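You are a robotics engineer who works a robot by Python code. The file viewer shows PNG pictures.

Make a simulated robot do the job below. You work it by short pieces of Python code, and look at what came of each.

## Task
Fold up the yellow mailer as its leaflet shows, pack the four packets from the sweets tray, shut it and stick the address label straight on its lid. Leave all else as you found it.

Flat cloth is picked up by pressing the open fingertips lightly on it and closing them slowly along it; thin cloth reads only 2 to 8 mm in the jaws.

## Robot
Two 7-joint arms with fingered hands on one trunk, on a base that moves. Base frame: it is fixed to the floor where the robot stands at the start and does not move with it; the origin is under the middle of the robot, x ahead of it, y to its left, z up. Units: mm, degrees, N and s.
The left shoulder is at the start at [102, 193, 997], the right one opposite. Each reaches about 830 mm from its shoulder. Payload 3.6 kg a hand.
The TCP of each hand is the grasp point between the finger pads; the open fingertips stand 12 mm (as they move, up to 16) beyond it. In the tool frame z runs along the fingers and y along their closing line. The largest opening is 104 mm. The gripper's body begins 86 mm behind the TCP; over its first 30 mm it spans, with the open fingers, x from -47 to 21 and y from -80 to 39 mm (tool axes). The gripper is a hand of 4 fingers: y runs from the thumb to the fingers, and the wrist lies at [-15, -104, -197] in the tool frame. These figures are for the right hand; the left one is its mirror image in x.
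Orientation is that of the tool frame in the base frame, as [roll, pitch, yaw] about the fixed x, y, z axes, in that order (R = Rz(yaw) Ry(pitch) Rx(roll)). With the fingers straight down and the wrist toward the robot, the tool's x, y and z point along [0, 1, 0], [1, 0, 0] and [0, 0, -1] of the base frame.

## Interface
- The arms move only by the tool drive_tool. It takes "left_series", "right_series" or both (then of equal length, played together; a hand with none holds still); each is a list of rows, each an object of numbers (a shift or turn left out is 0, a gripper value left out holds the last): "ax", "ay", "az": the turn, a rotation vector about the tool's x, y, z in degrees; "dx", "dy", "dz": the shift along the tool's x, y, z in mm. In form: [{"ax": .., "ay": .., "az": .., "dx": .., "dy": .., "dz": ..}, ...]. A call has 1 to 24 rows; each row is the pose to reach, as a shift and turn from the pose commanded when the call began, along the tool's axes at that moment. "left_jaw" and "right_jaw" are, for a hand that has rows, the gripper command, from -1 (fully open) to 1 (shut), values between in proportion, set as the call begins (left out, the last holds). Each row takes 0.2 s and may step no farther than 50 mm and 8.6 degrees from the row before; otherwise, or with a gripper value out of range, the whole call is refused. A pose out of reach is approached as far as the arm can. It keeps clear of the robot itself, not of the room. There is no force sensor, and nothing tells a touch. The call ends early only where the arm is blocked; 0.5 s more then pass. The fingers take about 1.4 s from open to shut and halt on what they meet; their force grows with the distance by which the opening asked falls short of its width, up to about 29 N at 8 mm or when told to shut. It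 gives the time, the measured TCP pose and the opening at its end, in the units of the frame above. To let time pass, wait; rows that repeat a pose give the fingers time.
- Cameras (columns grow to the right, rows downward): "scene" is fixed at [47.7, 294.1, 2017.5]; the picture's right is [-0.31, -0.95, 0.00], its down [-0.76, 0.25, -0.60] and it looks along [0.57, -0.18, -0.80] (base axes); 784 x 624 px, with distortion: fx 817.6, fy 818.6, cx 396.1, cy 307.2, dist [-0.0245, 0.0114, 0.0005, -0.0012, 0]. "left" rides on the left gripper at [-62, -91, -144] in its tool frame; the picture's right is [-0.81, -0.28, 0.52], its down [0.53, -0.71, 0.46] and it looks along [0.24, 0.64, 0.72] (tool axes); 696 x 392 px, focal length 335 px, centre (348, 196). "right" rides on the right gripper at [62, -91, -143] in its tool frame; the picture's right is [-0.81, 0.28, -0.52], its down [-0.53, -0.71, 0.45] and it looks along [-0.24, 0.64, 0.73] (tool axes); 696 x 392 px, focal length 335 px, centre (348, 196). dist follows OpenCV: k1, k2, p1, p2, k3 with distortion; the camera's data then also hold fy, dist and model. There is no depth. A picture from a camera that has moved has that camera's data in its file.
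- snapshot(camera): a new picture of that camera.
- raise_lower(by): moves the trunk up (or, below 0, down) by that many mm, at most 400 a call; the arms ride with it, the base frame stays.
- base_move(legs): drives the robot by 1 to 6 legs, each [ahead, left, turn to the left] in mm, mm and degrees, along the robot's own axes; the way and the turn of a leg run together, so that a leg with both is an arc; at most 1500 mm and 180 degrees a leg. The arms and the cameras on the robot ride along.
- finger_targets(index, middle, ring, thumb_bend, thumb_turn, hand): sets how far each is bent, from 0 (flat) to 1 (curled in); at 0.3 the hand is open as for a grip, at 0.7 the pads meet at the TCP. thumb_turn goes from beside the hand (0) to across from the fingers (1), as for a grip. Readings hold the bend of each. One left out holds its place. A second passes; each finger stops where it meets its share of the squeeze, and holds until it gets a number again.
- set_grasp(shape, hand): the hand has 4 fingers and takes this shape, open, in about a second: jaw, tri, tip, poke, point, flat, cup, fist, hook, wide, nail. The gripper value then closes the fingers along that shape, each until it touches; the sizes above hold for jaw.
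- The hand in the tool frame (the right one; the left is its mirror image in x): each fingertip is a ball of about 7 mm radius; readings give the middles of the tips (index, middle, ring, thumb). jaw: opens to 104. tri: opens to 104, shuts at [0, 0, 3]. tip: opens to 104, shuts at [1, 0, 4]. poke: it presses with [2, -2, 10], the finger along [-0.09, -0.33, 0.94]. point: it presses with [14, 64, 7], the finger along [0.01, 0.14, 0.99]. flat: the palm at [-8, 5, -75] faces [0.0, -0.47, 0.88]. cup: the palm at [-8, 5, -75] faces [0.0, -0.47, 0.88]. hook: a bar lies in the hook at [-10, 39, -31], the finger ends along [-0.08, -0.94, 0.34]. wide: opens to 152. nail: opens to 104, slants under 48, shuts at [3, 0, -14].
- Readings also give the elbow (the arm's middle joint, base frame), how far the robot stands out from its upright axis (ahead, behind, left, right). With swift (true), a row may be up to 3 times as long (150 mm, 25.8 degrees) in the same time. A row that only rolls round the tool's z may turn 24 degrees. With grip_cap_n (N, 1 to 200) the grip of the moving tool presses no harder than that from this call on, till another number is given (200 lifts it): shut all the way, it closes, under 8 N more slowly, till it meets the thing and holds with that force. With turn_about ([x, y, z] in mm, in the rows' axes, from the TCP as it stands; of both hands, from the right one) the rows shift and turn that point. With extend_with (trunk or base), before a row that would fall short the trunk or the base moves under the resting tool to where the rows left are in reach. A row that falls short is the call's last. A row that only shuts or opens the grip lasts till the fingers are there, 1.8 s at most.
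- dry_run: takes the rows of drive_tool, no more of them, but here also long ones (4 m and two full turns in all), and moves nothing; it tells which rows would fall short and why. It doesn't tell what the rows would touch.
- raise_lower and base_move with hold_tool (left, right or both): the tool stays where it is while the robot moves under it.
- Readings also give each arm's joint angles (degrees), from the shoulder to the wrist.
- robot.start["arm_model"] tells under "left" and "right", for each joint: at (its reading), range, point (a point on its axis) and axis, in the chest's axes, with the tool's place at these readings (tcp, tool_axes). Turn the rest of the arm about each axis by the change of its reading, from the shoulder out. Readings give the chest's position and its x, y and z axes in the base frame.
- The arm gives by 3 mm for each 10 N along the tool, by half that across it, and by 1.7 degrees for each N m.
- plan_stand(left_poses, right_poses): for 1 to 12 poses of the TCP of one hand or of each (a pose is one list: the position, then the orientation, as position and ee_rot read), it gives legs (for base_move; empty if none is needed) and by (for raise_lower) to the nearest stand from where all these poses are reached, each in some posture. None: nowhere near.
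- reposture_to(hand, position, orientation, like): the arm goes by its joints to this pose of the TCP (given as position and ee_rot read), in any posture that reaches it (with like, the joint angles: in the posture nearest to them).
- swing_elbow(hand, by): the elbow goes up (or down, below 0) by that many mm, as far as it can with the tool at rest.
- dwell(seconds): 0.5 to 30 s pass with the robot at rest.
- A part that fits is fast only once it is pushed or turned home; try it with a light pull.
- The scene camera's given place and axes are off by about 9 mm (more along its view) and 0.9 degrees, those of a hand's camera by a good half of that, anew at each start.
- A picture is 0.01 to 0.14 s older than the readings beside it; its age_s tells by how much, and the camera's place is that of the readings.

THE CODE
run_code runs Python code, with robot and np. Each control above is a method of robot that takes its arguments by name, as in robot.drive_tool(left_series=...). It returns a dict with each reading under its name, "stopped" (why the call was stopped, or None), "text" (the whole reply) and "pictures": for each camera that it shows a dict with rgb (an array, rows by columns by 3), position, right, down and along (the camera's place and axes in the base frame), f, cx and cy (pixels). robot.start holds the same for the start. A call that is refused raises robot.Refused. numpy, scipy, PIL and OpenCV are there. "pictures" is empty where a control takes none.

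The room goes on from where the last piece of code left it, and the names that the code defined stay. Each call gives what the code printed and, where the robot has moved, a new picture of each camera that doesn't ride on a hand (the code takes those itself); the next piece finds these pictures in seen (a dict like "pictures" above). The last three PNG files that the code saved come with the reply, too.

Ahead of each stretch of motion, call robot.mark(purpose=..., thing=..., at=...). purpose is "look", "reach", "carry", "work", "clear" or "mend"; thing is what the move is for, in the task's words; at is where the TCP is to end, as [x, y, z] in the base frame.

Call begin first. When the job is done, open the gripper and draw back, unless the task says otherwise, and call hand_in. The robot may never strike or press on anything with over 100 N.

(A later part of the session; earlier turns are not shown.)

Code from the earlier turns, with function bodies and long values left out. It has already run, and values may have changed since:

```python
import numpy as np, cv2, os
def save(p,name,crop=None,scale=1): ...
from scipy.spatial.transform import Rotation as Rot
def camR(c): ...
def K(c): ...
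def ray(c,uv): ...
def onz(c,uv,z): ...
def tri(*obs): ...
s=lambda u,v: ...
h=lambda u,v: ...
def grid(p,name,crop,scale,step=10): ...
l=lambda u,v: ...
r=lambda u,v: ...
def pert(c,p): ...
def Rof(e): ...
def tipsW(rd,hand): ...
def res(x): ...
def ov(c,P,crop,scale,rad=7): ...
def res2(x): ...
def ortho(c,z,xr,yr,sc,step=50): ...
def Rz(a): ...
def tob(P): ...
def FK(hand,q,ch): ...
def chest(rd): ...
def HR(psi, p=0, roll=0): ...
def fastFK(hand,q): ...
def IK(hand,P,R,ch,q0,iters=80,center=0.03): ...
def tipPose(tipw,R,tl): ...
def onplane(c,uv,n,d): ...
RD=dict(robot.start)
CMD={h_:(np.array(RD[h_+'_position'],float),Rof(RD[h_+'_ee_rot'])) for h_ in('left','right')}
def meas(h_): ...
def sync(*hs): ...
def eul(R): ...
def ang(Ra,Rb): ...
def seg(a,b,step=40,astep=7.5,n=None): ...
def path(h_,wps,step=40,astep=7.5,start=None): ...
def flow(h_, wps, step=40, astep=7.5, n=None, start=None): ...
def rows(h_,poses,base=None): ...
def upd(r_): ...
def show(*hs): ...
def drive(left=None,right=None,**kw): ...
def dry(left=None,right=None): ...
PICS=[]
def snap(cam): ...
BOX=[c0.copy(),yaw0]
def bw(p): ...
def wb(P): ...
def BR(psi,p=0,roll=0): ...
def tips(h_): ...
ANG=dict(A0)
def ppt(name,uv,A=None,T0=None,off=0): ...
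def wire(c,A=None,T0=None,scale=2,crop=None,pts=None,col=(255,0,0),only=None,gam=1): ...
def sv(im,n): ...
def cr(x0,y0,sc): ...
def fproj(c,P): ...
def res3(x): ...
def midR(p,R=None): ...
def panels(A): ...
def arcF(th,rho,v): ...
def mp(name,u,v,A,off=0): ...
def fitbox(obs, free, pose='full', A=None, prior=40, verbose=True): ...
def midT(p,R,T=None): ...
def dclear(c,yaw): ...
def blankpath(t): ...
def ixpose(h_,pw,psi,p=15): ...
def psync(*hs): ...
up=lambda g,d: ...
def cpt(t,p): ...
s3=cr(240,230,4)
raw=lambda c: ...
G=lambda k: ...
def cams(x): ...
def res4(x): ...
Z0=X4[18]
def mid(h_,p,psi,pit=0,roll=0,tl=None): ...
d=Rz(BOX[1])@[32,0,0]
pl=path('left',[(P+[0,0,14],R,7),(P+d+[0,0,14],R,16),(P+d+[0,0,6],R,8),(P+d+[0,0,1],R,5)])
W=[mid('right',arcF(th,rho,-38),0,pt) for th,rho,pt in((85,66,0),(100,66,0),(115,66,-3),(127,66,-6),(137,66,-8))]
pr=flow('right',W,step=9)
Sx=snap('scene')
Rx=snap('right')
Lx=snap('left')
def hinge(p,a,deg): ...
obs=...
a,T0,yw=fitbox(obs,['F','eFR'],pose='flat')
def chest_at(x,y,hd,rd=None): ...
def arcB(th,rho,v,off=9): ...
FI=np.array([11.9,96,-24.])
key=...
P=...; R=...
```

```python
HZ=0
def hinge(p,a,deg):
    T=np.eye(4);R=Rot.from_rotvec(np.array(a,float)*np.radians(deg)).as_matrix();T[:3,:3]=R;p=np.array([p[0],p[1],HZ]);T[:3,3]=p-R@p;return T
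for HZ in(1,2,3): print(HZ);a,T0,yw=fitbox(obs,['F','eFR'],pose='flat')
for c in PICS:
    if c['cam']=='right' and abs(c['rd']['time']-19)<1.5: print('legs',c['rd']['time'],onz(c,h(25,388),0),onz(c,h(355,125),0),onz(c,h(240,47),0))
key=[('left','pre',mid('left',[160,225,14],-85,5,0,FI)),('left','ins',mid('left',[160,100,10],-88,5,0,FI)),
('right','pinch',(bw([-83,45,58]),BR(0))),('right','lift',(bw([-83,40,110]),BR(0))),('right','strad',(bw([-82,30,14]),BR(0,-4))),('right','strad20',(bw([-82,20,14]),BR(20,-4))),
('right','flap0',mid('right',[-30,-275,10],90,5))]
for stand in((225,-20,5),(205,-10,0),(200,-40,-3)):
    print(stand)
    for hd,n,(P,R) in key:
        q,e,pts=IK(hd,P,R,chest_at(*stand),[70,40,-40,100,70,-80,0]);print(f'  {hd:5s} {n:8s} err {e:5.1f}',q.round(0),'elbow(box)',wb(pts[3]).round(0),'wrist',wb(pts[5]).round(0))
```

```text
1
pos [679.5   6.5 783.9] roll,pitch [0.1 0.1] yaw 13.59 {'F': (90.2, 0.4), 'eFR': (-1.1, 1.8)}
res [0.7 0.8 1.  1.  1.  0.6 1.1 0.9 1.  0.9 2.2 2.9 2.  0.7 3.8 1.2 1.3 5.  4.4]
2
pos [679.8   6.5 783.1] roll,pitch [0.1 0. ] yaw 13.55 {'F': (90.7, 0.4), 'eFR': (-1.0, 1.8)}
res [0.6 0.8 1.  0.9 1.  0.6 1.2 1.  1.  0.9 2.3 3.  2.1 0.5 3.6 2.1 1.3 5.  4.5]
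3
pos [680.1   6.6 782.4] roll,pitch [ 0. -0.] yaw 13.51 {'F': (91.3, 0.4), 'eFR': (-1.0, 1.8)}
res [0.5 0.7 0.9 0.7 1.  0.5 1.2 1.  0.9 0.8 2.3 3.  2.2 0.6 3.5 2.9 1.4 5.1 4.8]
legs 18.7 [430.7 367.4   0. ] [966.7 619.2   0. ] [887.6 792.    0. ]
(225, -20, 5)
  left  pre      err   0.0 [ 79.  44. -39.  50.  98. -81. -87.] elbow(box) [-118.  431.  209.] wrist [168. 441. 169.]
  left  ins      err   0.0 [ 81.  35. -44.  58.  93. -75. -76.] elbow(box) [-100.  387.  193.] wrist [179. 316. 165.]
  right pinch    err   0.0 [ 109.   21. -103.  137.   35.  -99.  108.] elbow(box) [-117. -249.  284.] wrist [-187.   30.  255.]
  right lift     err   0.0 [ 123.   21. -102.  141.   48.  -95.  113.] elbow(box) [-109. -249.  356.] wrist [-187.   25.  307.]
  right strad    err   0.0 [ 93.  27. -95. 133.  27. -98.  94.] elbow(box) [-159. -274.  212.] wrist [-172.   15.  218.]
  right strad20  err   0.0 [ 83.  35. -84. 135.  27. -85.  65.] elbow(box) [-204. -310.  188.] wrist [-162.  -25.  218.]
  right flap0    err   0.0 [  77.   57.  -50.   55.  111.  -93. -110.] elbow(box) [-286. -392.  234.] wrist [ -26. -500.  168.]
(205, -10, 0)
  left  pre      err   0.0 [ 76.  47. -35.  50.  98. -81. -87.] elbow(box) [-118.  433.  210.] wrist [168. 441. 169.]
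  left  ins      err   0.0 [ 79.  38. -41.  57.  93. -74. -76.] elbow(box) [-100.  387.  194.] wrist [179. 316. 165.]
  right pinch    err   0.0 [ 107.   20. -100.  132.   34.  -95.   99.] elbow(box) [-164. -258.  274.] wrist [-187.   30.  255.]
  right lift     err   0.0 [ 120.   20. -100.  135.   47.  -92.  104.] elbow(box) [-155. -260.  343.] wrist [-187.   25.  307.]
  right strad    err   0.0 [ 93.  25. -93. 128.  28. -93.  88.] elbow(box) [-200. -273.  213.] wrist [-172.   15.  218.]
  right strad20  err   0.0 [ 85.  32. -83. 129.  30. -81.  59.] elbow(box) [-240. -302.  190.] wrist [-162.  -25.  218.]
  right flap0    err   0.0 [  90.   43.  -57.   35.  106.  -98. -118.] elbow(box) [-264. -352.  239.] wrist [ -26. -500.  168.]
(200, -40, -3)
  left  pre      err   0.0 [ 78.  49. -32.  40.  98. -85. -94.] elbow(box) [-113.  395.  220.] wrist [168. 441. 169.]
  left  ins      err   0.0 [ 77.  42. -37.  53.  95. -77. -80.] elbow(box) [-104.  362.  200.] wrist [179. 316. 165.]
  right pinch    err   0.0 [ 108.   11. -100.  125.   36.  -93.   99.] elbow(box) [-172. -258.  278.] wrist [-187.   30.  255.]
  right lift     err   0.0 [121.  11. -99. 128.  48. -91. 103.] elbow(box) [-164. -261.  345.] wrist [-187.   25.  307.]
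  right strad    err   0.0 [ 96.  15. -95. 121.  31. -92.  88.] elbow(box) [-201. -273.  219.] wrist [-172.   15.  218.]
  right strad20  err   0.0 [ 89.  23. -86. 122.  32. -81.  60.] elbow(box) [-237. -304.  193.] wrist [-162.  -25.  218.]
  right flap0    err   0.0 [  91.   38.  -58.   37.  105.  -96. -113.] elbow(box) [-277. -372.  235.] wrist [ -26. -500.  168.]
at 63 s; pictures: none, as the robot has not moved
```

```python
HZ=1.5;ANG['F']=90;BOX[0][:2]=[679.6,6.5];BOX[1]=13.6
robot.mark(purpose='reach',thing='back wall of the mailer',at=[737,371,850])
P,R=CMD['left']
pl=flow('left',[(P+[0,0,70],R),(P+[-15,70,118],R),(np.array([625,260,900]),HR(-74)),(np.array([590,365,865]),HR(-74))],step=42)
pr=flow('right',[(CMD['right'][0]+[0,20,62],HR(12,0))],n=len(pl)//2)
t=dry(left=pl,right=pr)
if 'every row is in reach' in t:
    drive(left=pl,right=pr)
    r_=upd(robot.base_move(legs=[[156,-14,2]]));print(r_['stopped'],RD['robot x, y, heading'],RD['time'],RD['chest position']);sync();show()
    print(wb(tips('left')),wb(tips('right')))
```

```text
every row is in reach
left fingertips at the last pose, as now bent (base frame): [[597.0, 320.0, 863.0], [613.0, 323.0, 863.0], [629.0, 329.0, 867.0], [577.0, 411.0, 864.0]]
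right fingertips at the last pose, as now bent (base frame): [[570.0, -18.0, 928.0], [585.0, -38.0, 923.0], [581.0, -62.0, 927.0], [526.0, 1.0, 950.0]]
None [212.2, -11.6, 2.1] 67.9 [271.5, -9.4, 1140.2]
left pos [728.2 375.7 867.2] dev [0. 0. 0.] rotdev [0. 0. 0.] w 81.0 q [ 76.  52. -24.  70.  91. -94. -71.] elbow [ 432.  431. 1007.]
right pos [632.5 -42.9 903.9] dev [0. 0. 0.] rotdev [0. 0. 0.] w 0.0 q [  80.   32.  -56.  138.   34. -108.   63.] elbow [ 523. -337.  962.]
[[132.5 301.   80.9]
 [148.5 302.6  80.8]
 [165.5 304.   84.8]
 [130.2 394.5  81.9]] [[ 38.4 -23.9 146.9]
 [ 50.  -46.5 142.5]
 [ 40.8 -68.  146. ]
 [ -2.1   3.5 167.9]]
at 68 s; pictures: scene
```

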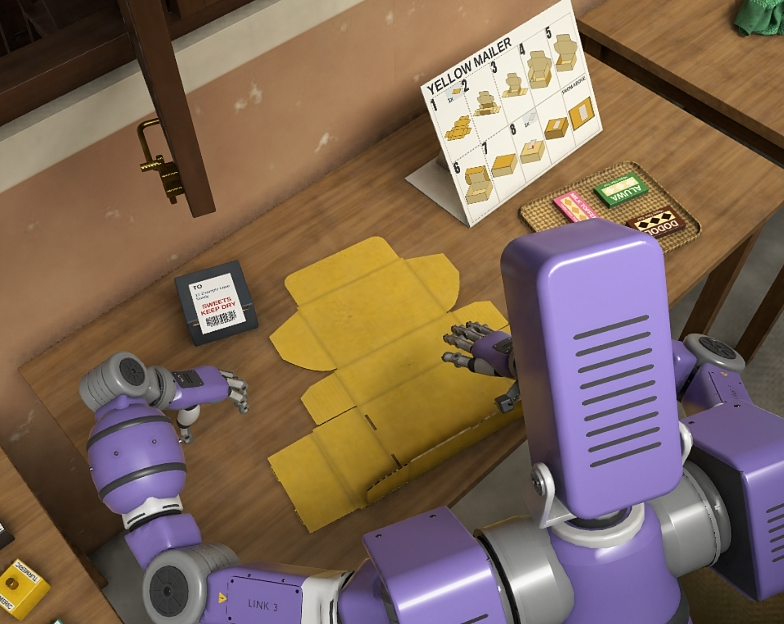

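```python
robot.mark(purpose='reach',thing='front wall of the mailer',at=bw([-83,45,58]).round().tolist())
upd(robot.set_grasp(shape='jaw',hand='right'))
upd(robot.finger_targets(hand='left',index=0,middle=0,ring=0,thumb_bend=0,thumb_turn=1))
pr=flow('right',[(bw([-80,35,112]),BR(0)),(bw([-83,45,85]),BR(0)),(bw([-83,45,60]),BR(0))],step=20)
pl=flow('left',[mid('left',[160,235,40],-86,3,0,FI)],n=len(pr))
t=dry(left=pl,right=pr)
if 'every row is in reach' in t:
    drive(left=pl,right=pr,right_jaw=-0.3);show();print(RD['left_fingertips'],RD['left_bend'],RD['right_fingertips']);print(wb(tips('left')),wb(tips('right')))
    Sx=snap('scene');Rx=snap('right');Lx=snap('left')
    sv(wire(Sx,crop=(140,230,560,570),scale=3.5),'a.png');sv(wire(Lx,pts=np.vstack([tips('right'),tips('left')])),'b.png');sv(wire(Rx,pts=tips('right')),'c.png')
```

```text
every row is in reach
left fingertips at the last pose, as now bent (base frame): [[780.0, 277.0, 816.0], [803.0, 278.0, 810.0], [823.0, 287.0, 819.0], [738.0, 440.0, 796.0]]
right fingertips at the last pose, as now bent (base frame): [[644.0, 50.0, 839.0], [649.0, 33.0, 837.0], [654.0, 17.0, 841.0], [531.0, 16.0, 839.0]]
left pos [763.3 366.5 794.1] dev [0.7 0.2 1. ] rotdev [0.  0.  0.2] w 162.8 q [ 79.  43. -27.  51.  88. -89. -84.] elbow [464. 397. 989.]
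right pos [587.4  30.  841.9] dev [-0.9 -0.7 -0.2] rotdev [ 0.  -0.1  0.1] w 69.2 q [  91.   23.  -85.  134.   27. -104.   86.] elbow [ 559. -284.  981.]
[[-11.1, 98.6, -25.7], [11.1, 106.7, -19.8], [33.0, 97.9, -23.9], [-1.8, -78.2, -7.1]] [0.0, 0.0, 0.0, 0.01, 0.95] [[5.9, 39.6, 4.5], [-11.2, 41.2, 4.2], [-27.6, 42.2, 0.2], [0.0, -40.8, 2.8]]
[[162.  232.6  42.8]
 [184.8 225.8  37.3]
 [206.  236.4  41. ]
 [158.5 408.3  15. ]] [[ -44.5   50.5   55.4]
 [ -42.9   33.4   55.7]
 [ -41.8   17.    59.7]
 [-124.9   44.4   56.9]]
at 72 s; pictures: scene, a.png, b.png, c.png
```

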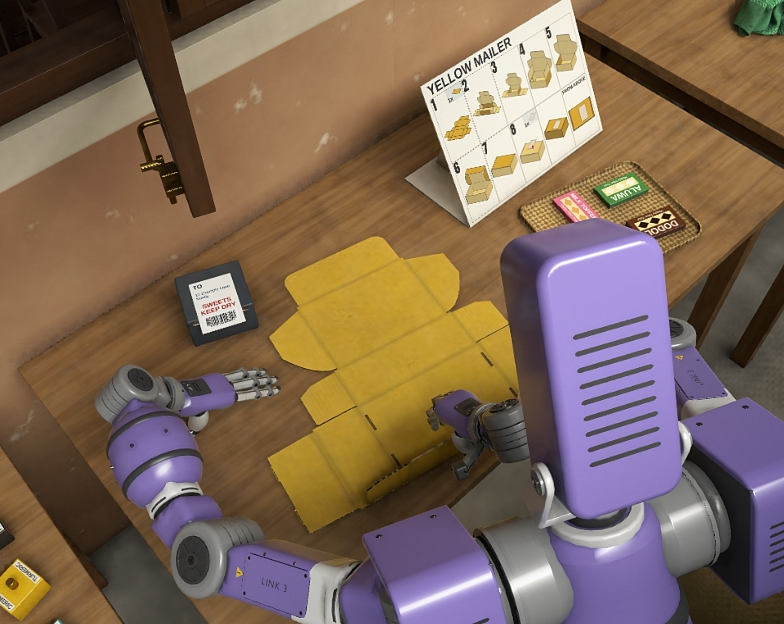

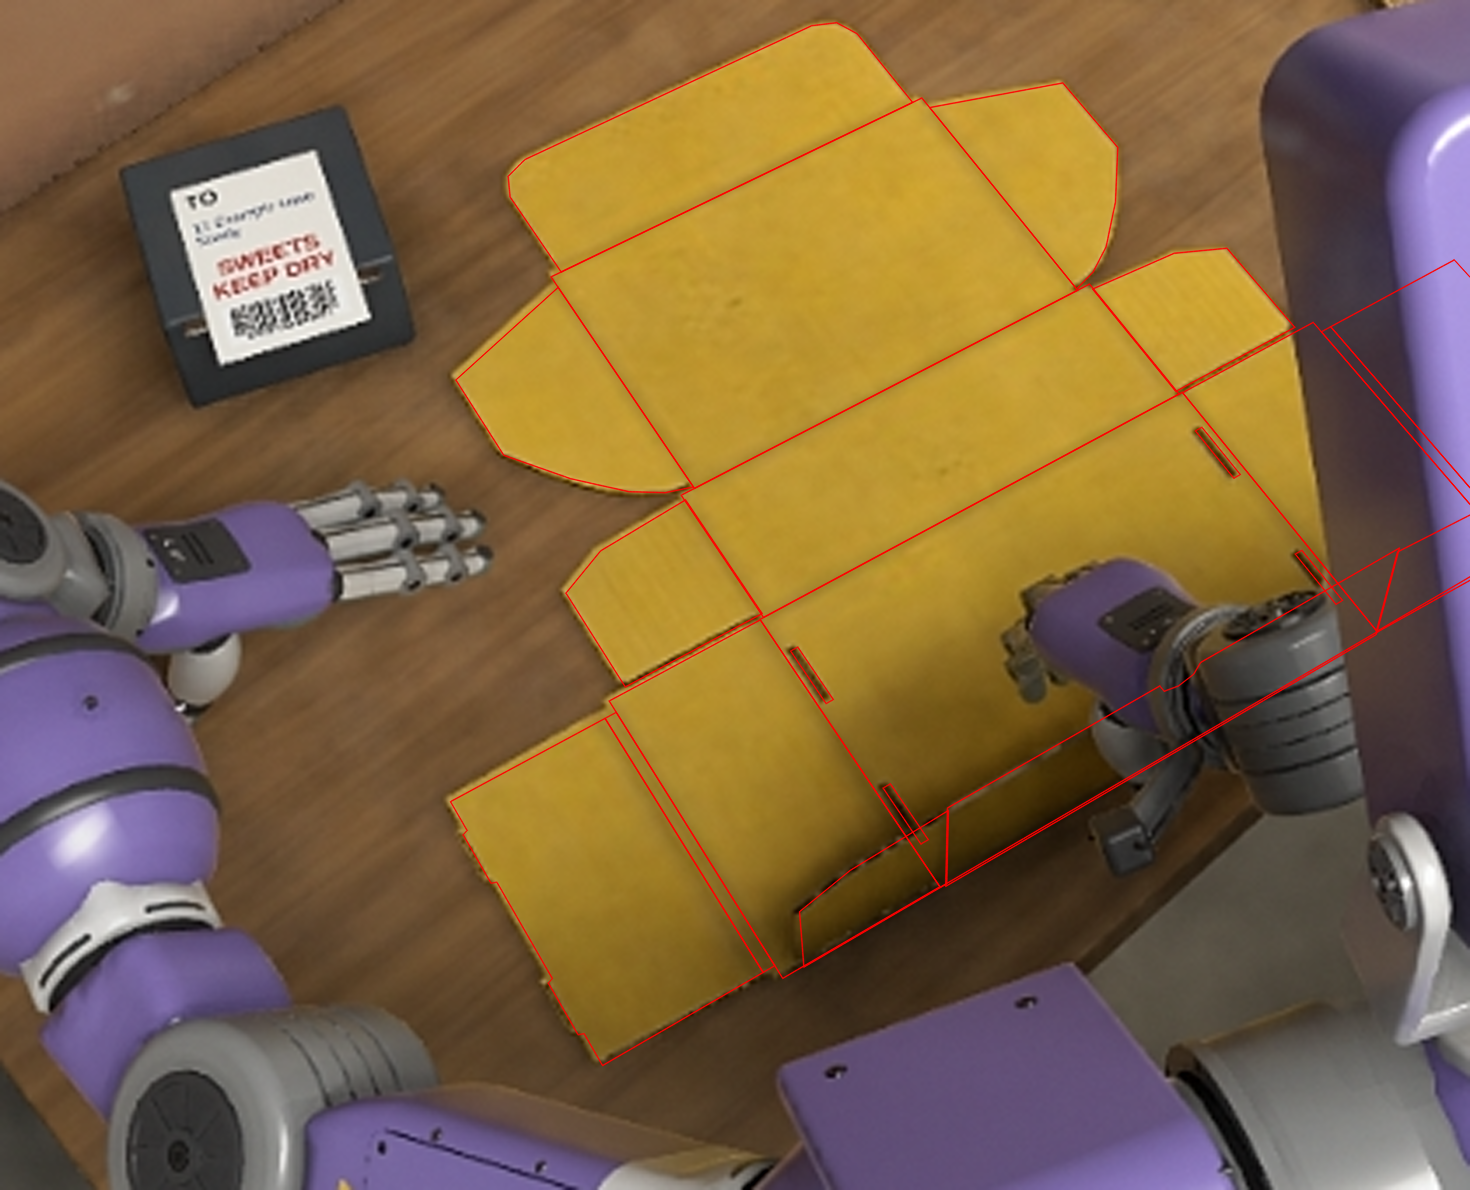

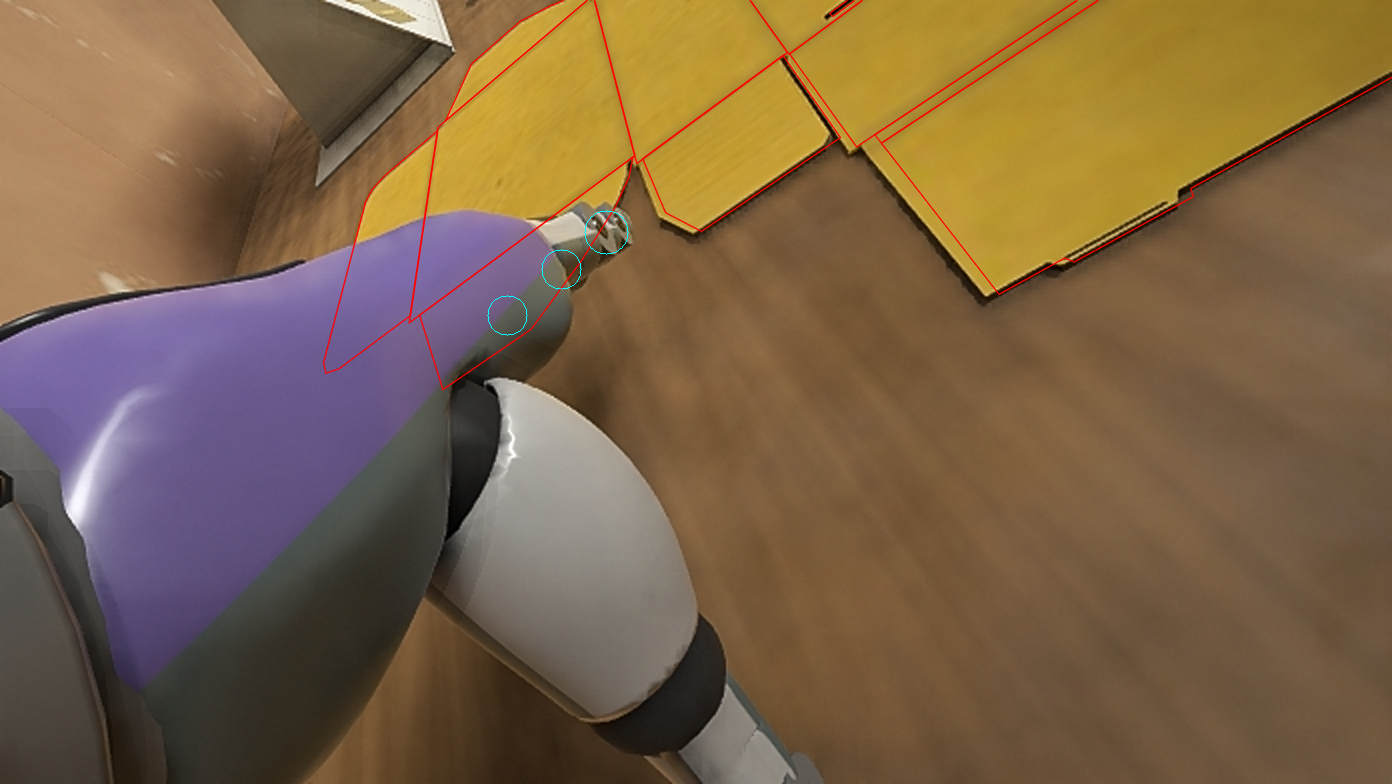

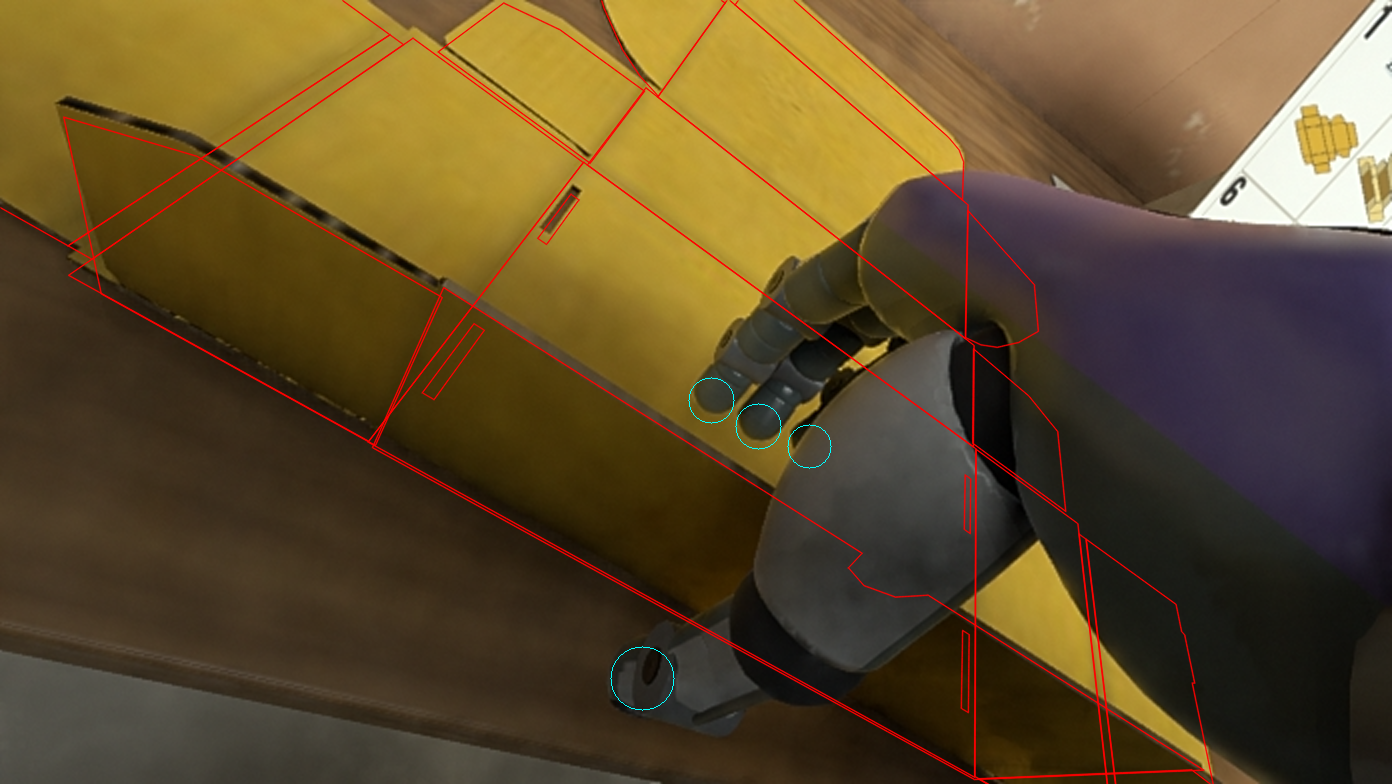

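```python
def rotabout(pose,pt,axis,deg):
    Q=Rot.from_rotvec(np.array(axis,float)/np.linalg.norm(axis)*np.radians(deg)).as_matrix();return (pt+Q@(pose[0]-pt),Q@pose[1])
U=Rz(BOX[1])[:,0];V=Rz(BOX[1])[:,1]
G0=(bw([-83,45,60]),BR(0))
def tilt(t):
    g=rotabout(G0,bw([-83,0,0]),V,-5*t);return rotabout(g,bw([0,-296,0]),U,11*t)
pr=[tilt(t) for t in np.linspace(0,1,8)[1:]]
t=dry(right=pr)
if 'every row is in reach' in t:
    robot.mark(purpose='work',thing='front wall of the mailer, tilt the blank by it',at=pr[-1][0].round().tolist())
    drive(right=[G0],right_jaw=1);print(RD['right_gripper_width'],RD['right_fingertips'])
    drive(right=pr);show();print(RD['right_fingertips'])
    Sx=snap('scene');Rx=snap('right');Lx=snap('left')
    Q=pr[-1][1]@G0[1].T;TT=(pr[-1][0]+Q@(BOX[0]-G0[0]),Q@Rz(BOX[1]))
    sv(wire(Sx,T0=TT,crop=(140,200,560,570),scale=3.5),'a.png');sv(wire(Lx,T0=TT,pts=tips('left')),'b.png');sv(wire(Rx,T0=TT,pts=tips('right')),'c.png')
```

```text
right hand would fall short: row 7 (row 7: joint 4 at its end (1 is at the shoulder); short by 10.0 mm and 2.0 degrees; the last pose is in reach with the trunk moved by 50.0 mm; with extend_with the robot looks for a place from which the rows are in reach)
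right fingertips at the last pose, as now bent (base frame): [[626.0, 27.0, 905.0], [630.0, 11.0, 902.0], [635.0, -5.0, 903.0], [547.0, 3.0, 898.0]]
at 72 s; pictures: scene
```

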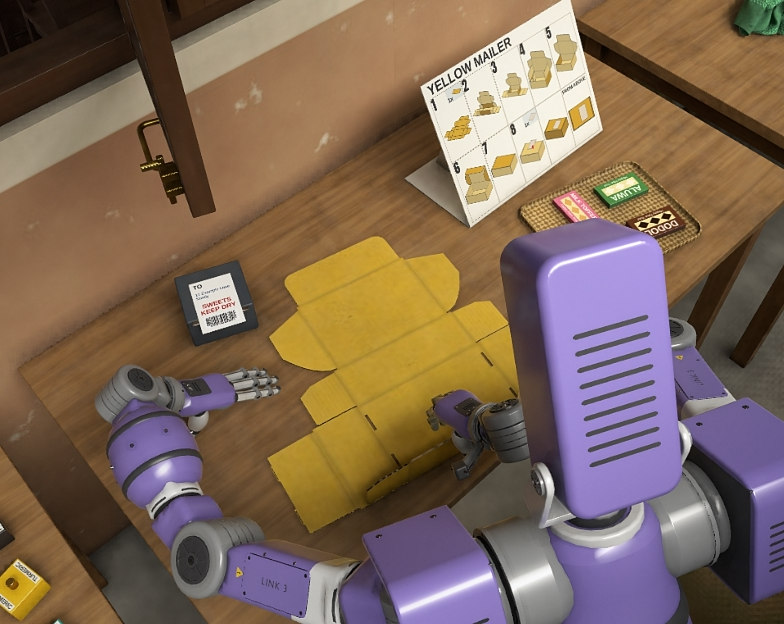

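```python
def tilt(t):
    g=rotabout(G0,bw([-83,0,0]),V,-1.5*t);return rotabout(g,bw([0,-280,0]),U,11*t)
pr=[tilt(t) for t in np.linspace(0,1,8)[1:]]
t=dry(right=pr)
if 'every row is in reach' in t:
    robot.mark(purpose='work',thing='front wall of the mailer, tilt the blank by it',at=pr[-1][0].round().tolist())
    drive(right=[G0],right_jaw=1);print(RD['right_gripper_width'],RD['right_fingertips'])
    drive(right=pr);show();print(RD['right_fingertips'])
    Sx=snap('scene');Rx=snap('right');Lx=snap('left')
    Q=pr[-1][1]@G0[1].T;TT=(pr[-1][0]+Q@(BOX[0]-G0[0]),Q@Rz(BOX[1]))
    sv(wire(Sx,T0=TT,crop=(140,200,560,570),scale=3.5),'a.png');sv(wire(Lx,T0=TT,pts=tips('left')),'b.png');sv(wire(Rx,T0=TT,pts=tips('right')),'c.png')
```

```text
every row is in reach
right fingertips at the last pose, as now bent (base frame): [[629.0, 29.0, 900.0], [634.0, 13.0, 897.0], [638.0, -3.0, 898.0], [550.0, 4.0, 898.0]]
0.0 [[5.6, 3.2, 3.6], [-10.7, 2.6, 3.6], [-27.9, 2.1, 0.8], [0.0, -10.0, 3.2]]
left pos [763.4 366.4 794.2] dev [0.8 0.1 1.1] rotdev [0.1 0.  0.1] w 162.8 q [ 79.  43. -27.  51.  88. -89. -84.] elbow [467. 396. 991.]
right pos [591.6  12.5 902.5] dev [ 0.7 -0.9 -0.5] rotdev [ 0.2 -0.3  0.1] w 0.0 q [ 92.  32. -74. 143.  36. -98.  87.] elbow [ 548. -334. 1006.]
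[[5.6, 3.2, 3.6], [-10.4, 2.1, 4.4], [-28.3, 0.6, 0.7], [0.5, -9.7, 2.2]]
at 77 s; pictures: scene, a.png, b.png, c.png
```

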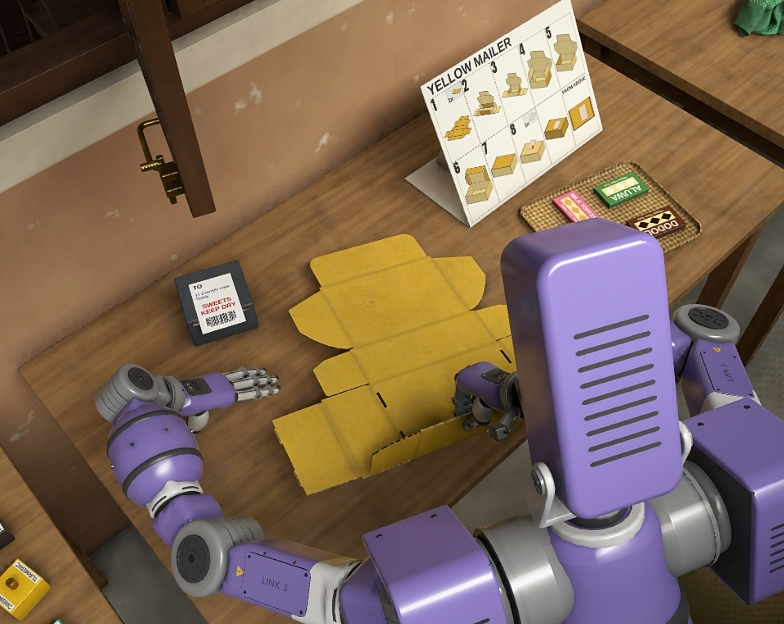

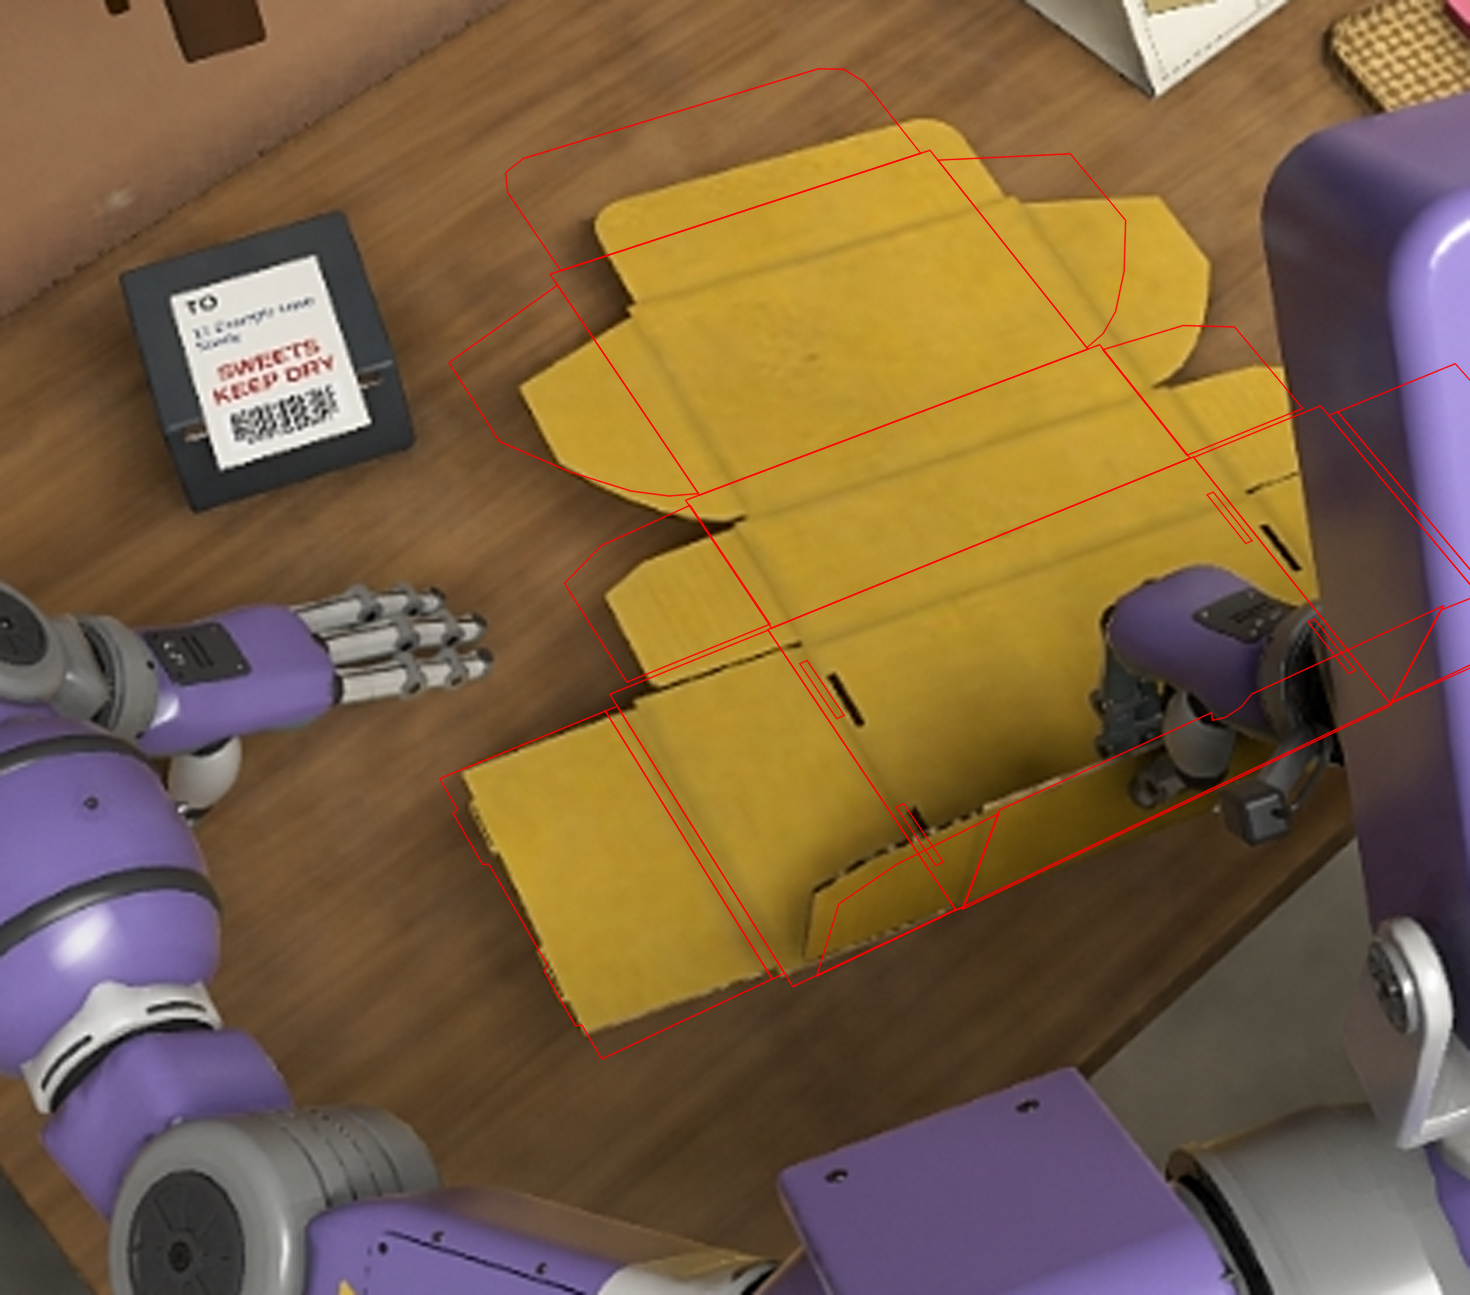

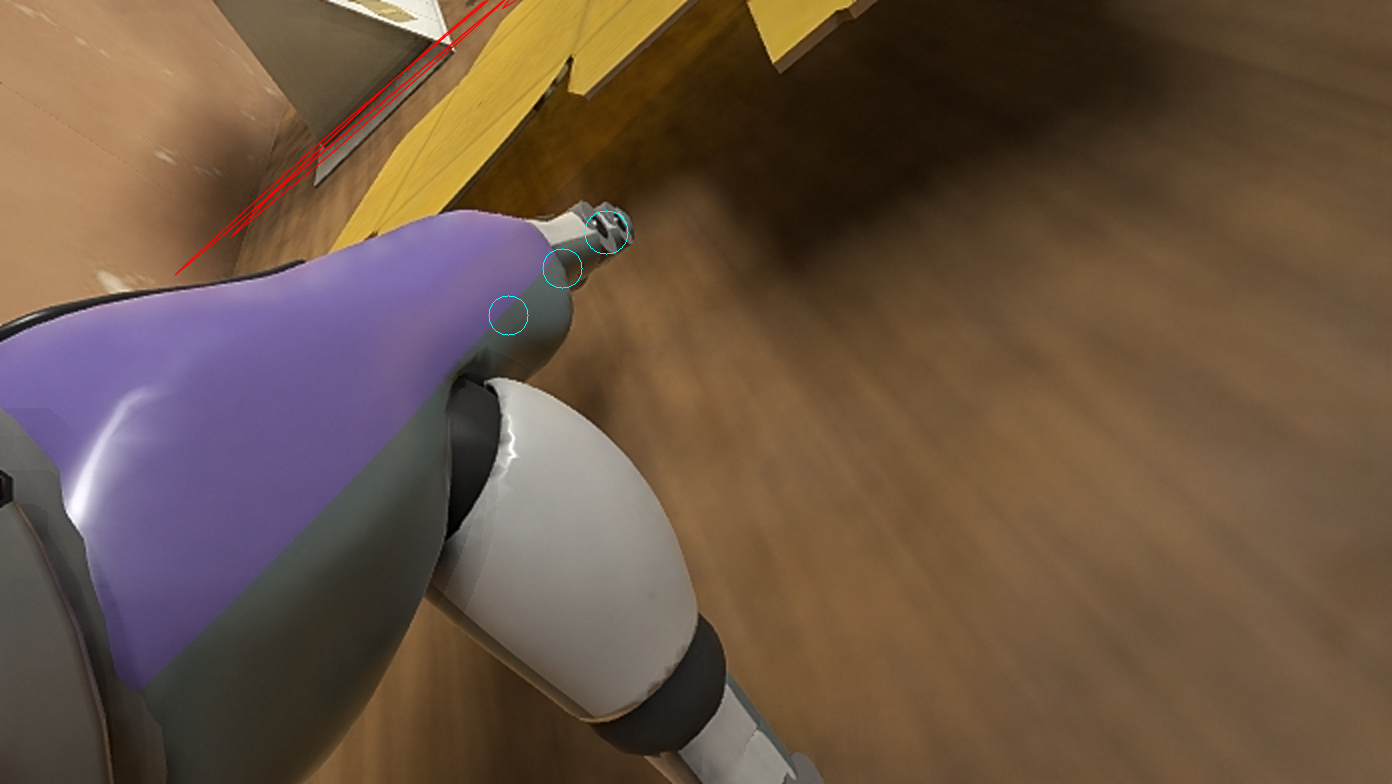

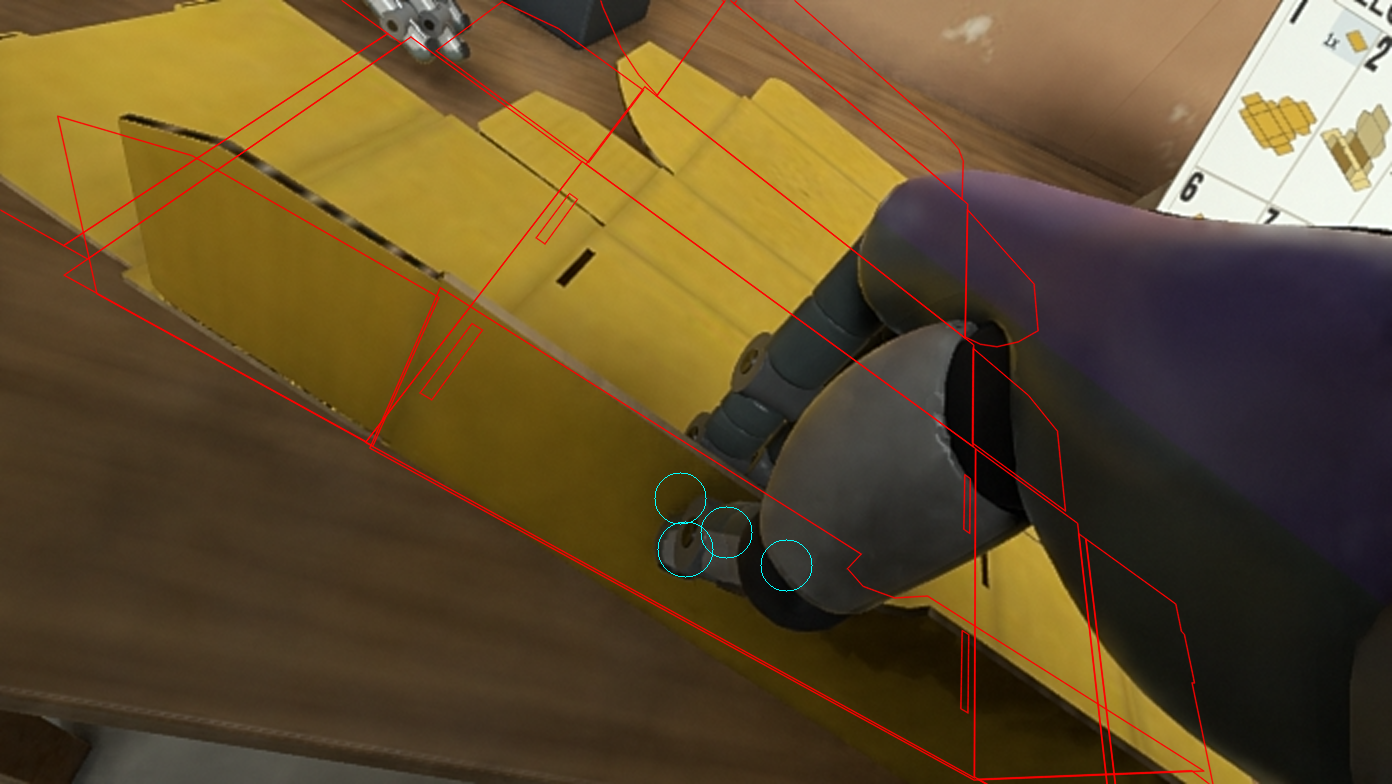

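```python
s4=cr(140,200,3.5)
obs=[(Sx,'base',(81.6,-122.6),s4(1247,491)),(Sx,'base',(81.6,122.6),s4(801,643)),(Sx,'base',(42.2,118.2),s4(846,699)),(Sx,'base',(42.2,-118.2),s4(1281,547)),(Sx,'fL',(74,293.4),s4(462,771)),(Sx,'fL',(-74,293.4),s4(585,1036)),(Sx,'eBL',(143.5,196.5),s4(606,596)),(Sx,'wL',(283.5,186),s4(519,387)),(Sx,'wR',(283.5,-186),s4(1160,196)),(Sx,'wR',(230.3,-186),s4(1210,266)),(Sx,'lid',(163.5,114.5),s4(745,520)),(Sx,'lid',(163.5,-114.5),s4(1153,387)),(Sx,'lid',(315.5,-113.5),s4(1015,197)),(Sx,'eFL',(-143.5,196.5),s4(815,893)),
(Rx,'base',(42.2,118.2),h(575,268)),(Rx,'base',(81.6,122.6),h(604,225)),(Rx,'lid',(163.5,114.5),h(674,174)),(Rx,'wL',(283.5,186),h(650,41)),(Rx,'eBL',(143.5,196.5),h(538,91)),(Rx,'sL',(80.7,207),h(450,114)),(Rx,'sL',(-80.7,207),h(122,274)),(Rx,'F',(-161.6,121.8),h(444,272)),(Rx,'eFL',(-143.5,196.5),h(124,114)),
(Lx,'fL',(74,293.4),h(779,63)),(Lx,'eBL',(143.5,196.5),h(584,94)),(Lx,'lid',(163.5,114.5),h(571,57))]
a,T0,yw=fitbox(obs,['F','B','lid','sL','wR'])
for nm,uv in(('B',(158,100)),('B',(158,122)),('eBL',(155,171)),('eBL',(143.5,196.5)),('wL',(178,143)),('wL',(204,168)),('wL',(230,186)),('wR',(283,-186)),('tuck',(387,-103)),('fR',(74,-293)),('fL',(74,293)),('base',(-81,-124)),('base',(-81,124)),('base',(81,124))): print(nm,uv,wb(T0[0]+T0[1]@mp(nm,*uv,a)))
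sv(wire(Sx,a,T0,crop=(140,200,560,570),scale=3.5),'a.png');sv(wire(Rx,a,T0),'b.png');sv(wire(Lx,a,T0),'c.png')
```

```text
pos [672.2 -11.3 829.4] roll,pitch [7.5 6.8] yaw 8.2 {'F': (85.5, 0.8), 'B': (0.1, 0.9), 'lid': (3.7, 1.0), 'sL': (-0.9, 0.4), 'wR': (2.1, 2.0)}
res [0.1 0.8 0.4 0.3 0.2 0.9 0.4 0.5 0.7 1.3 1.  0.7 0.3 1.9 0.3 0.4 1.3 0.3 1.9 1.  1.8 0.6 0.9 1.5 0.1 1.7]
B (158, 100) [157.6  69.1  41.4]
B (158, 122) [160.   91.1  44.3]
eBL (155, 171) [162.4 140.2  51. ]
eBL (143.5, 196.5) [153.7 166.7  55.7]
wL (178, 143) [182.5 110.   45.7]
wL (204, 168) [211.3 132.2  47.5]
wL (230, 186) [239.4 147.4  48.5]
wR (283, -186) [ 251.9 -229.3   -0.2]
tuck (387, -103) [ 365.4 -157.     2.4]
fR (74, -293) [  30.4 -314.7    0.1]
fL (74, 293) [ 94.5 269.8  74. ]
base (-81, -124) [-106.  -131.5   40.8]
base (-81, 124) [-78.7 115.7  73.2]
base (81, 124) [ 83.2 100.4  53.7]
at 77 s; pictures: a.png, b.png, c.png
```

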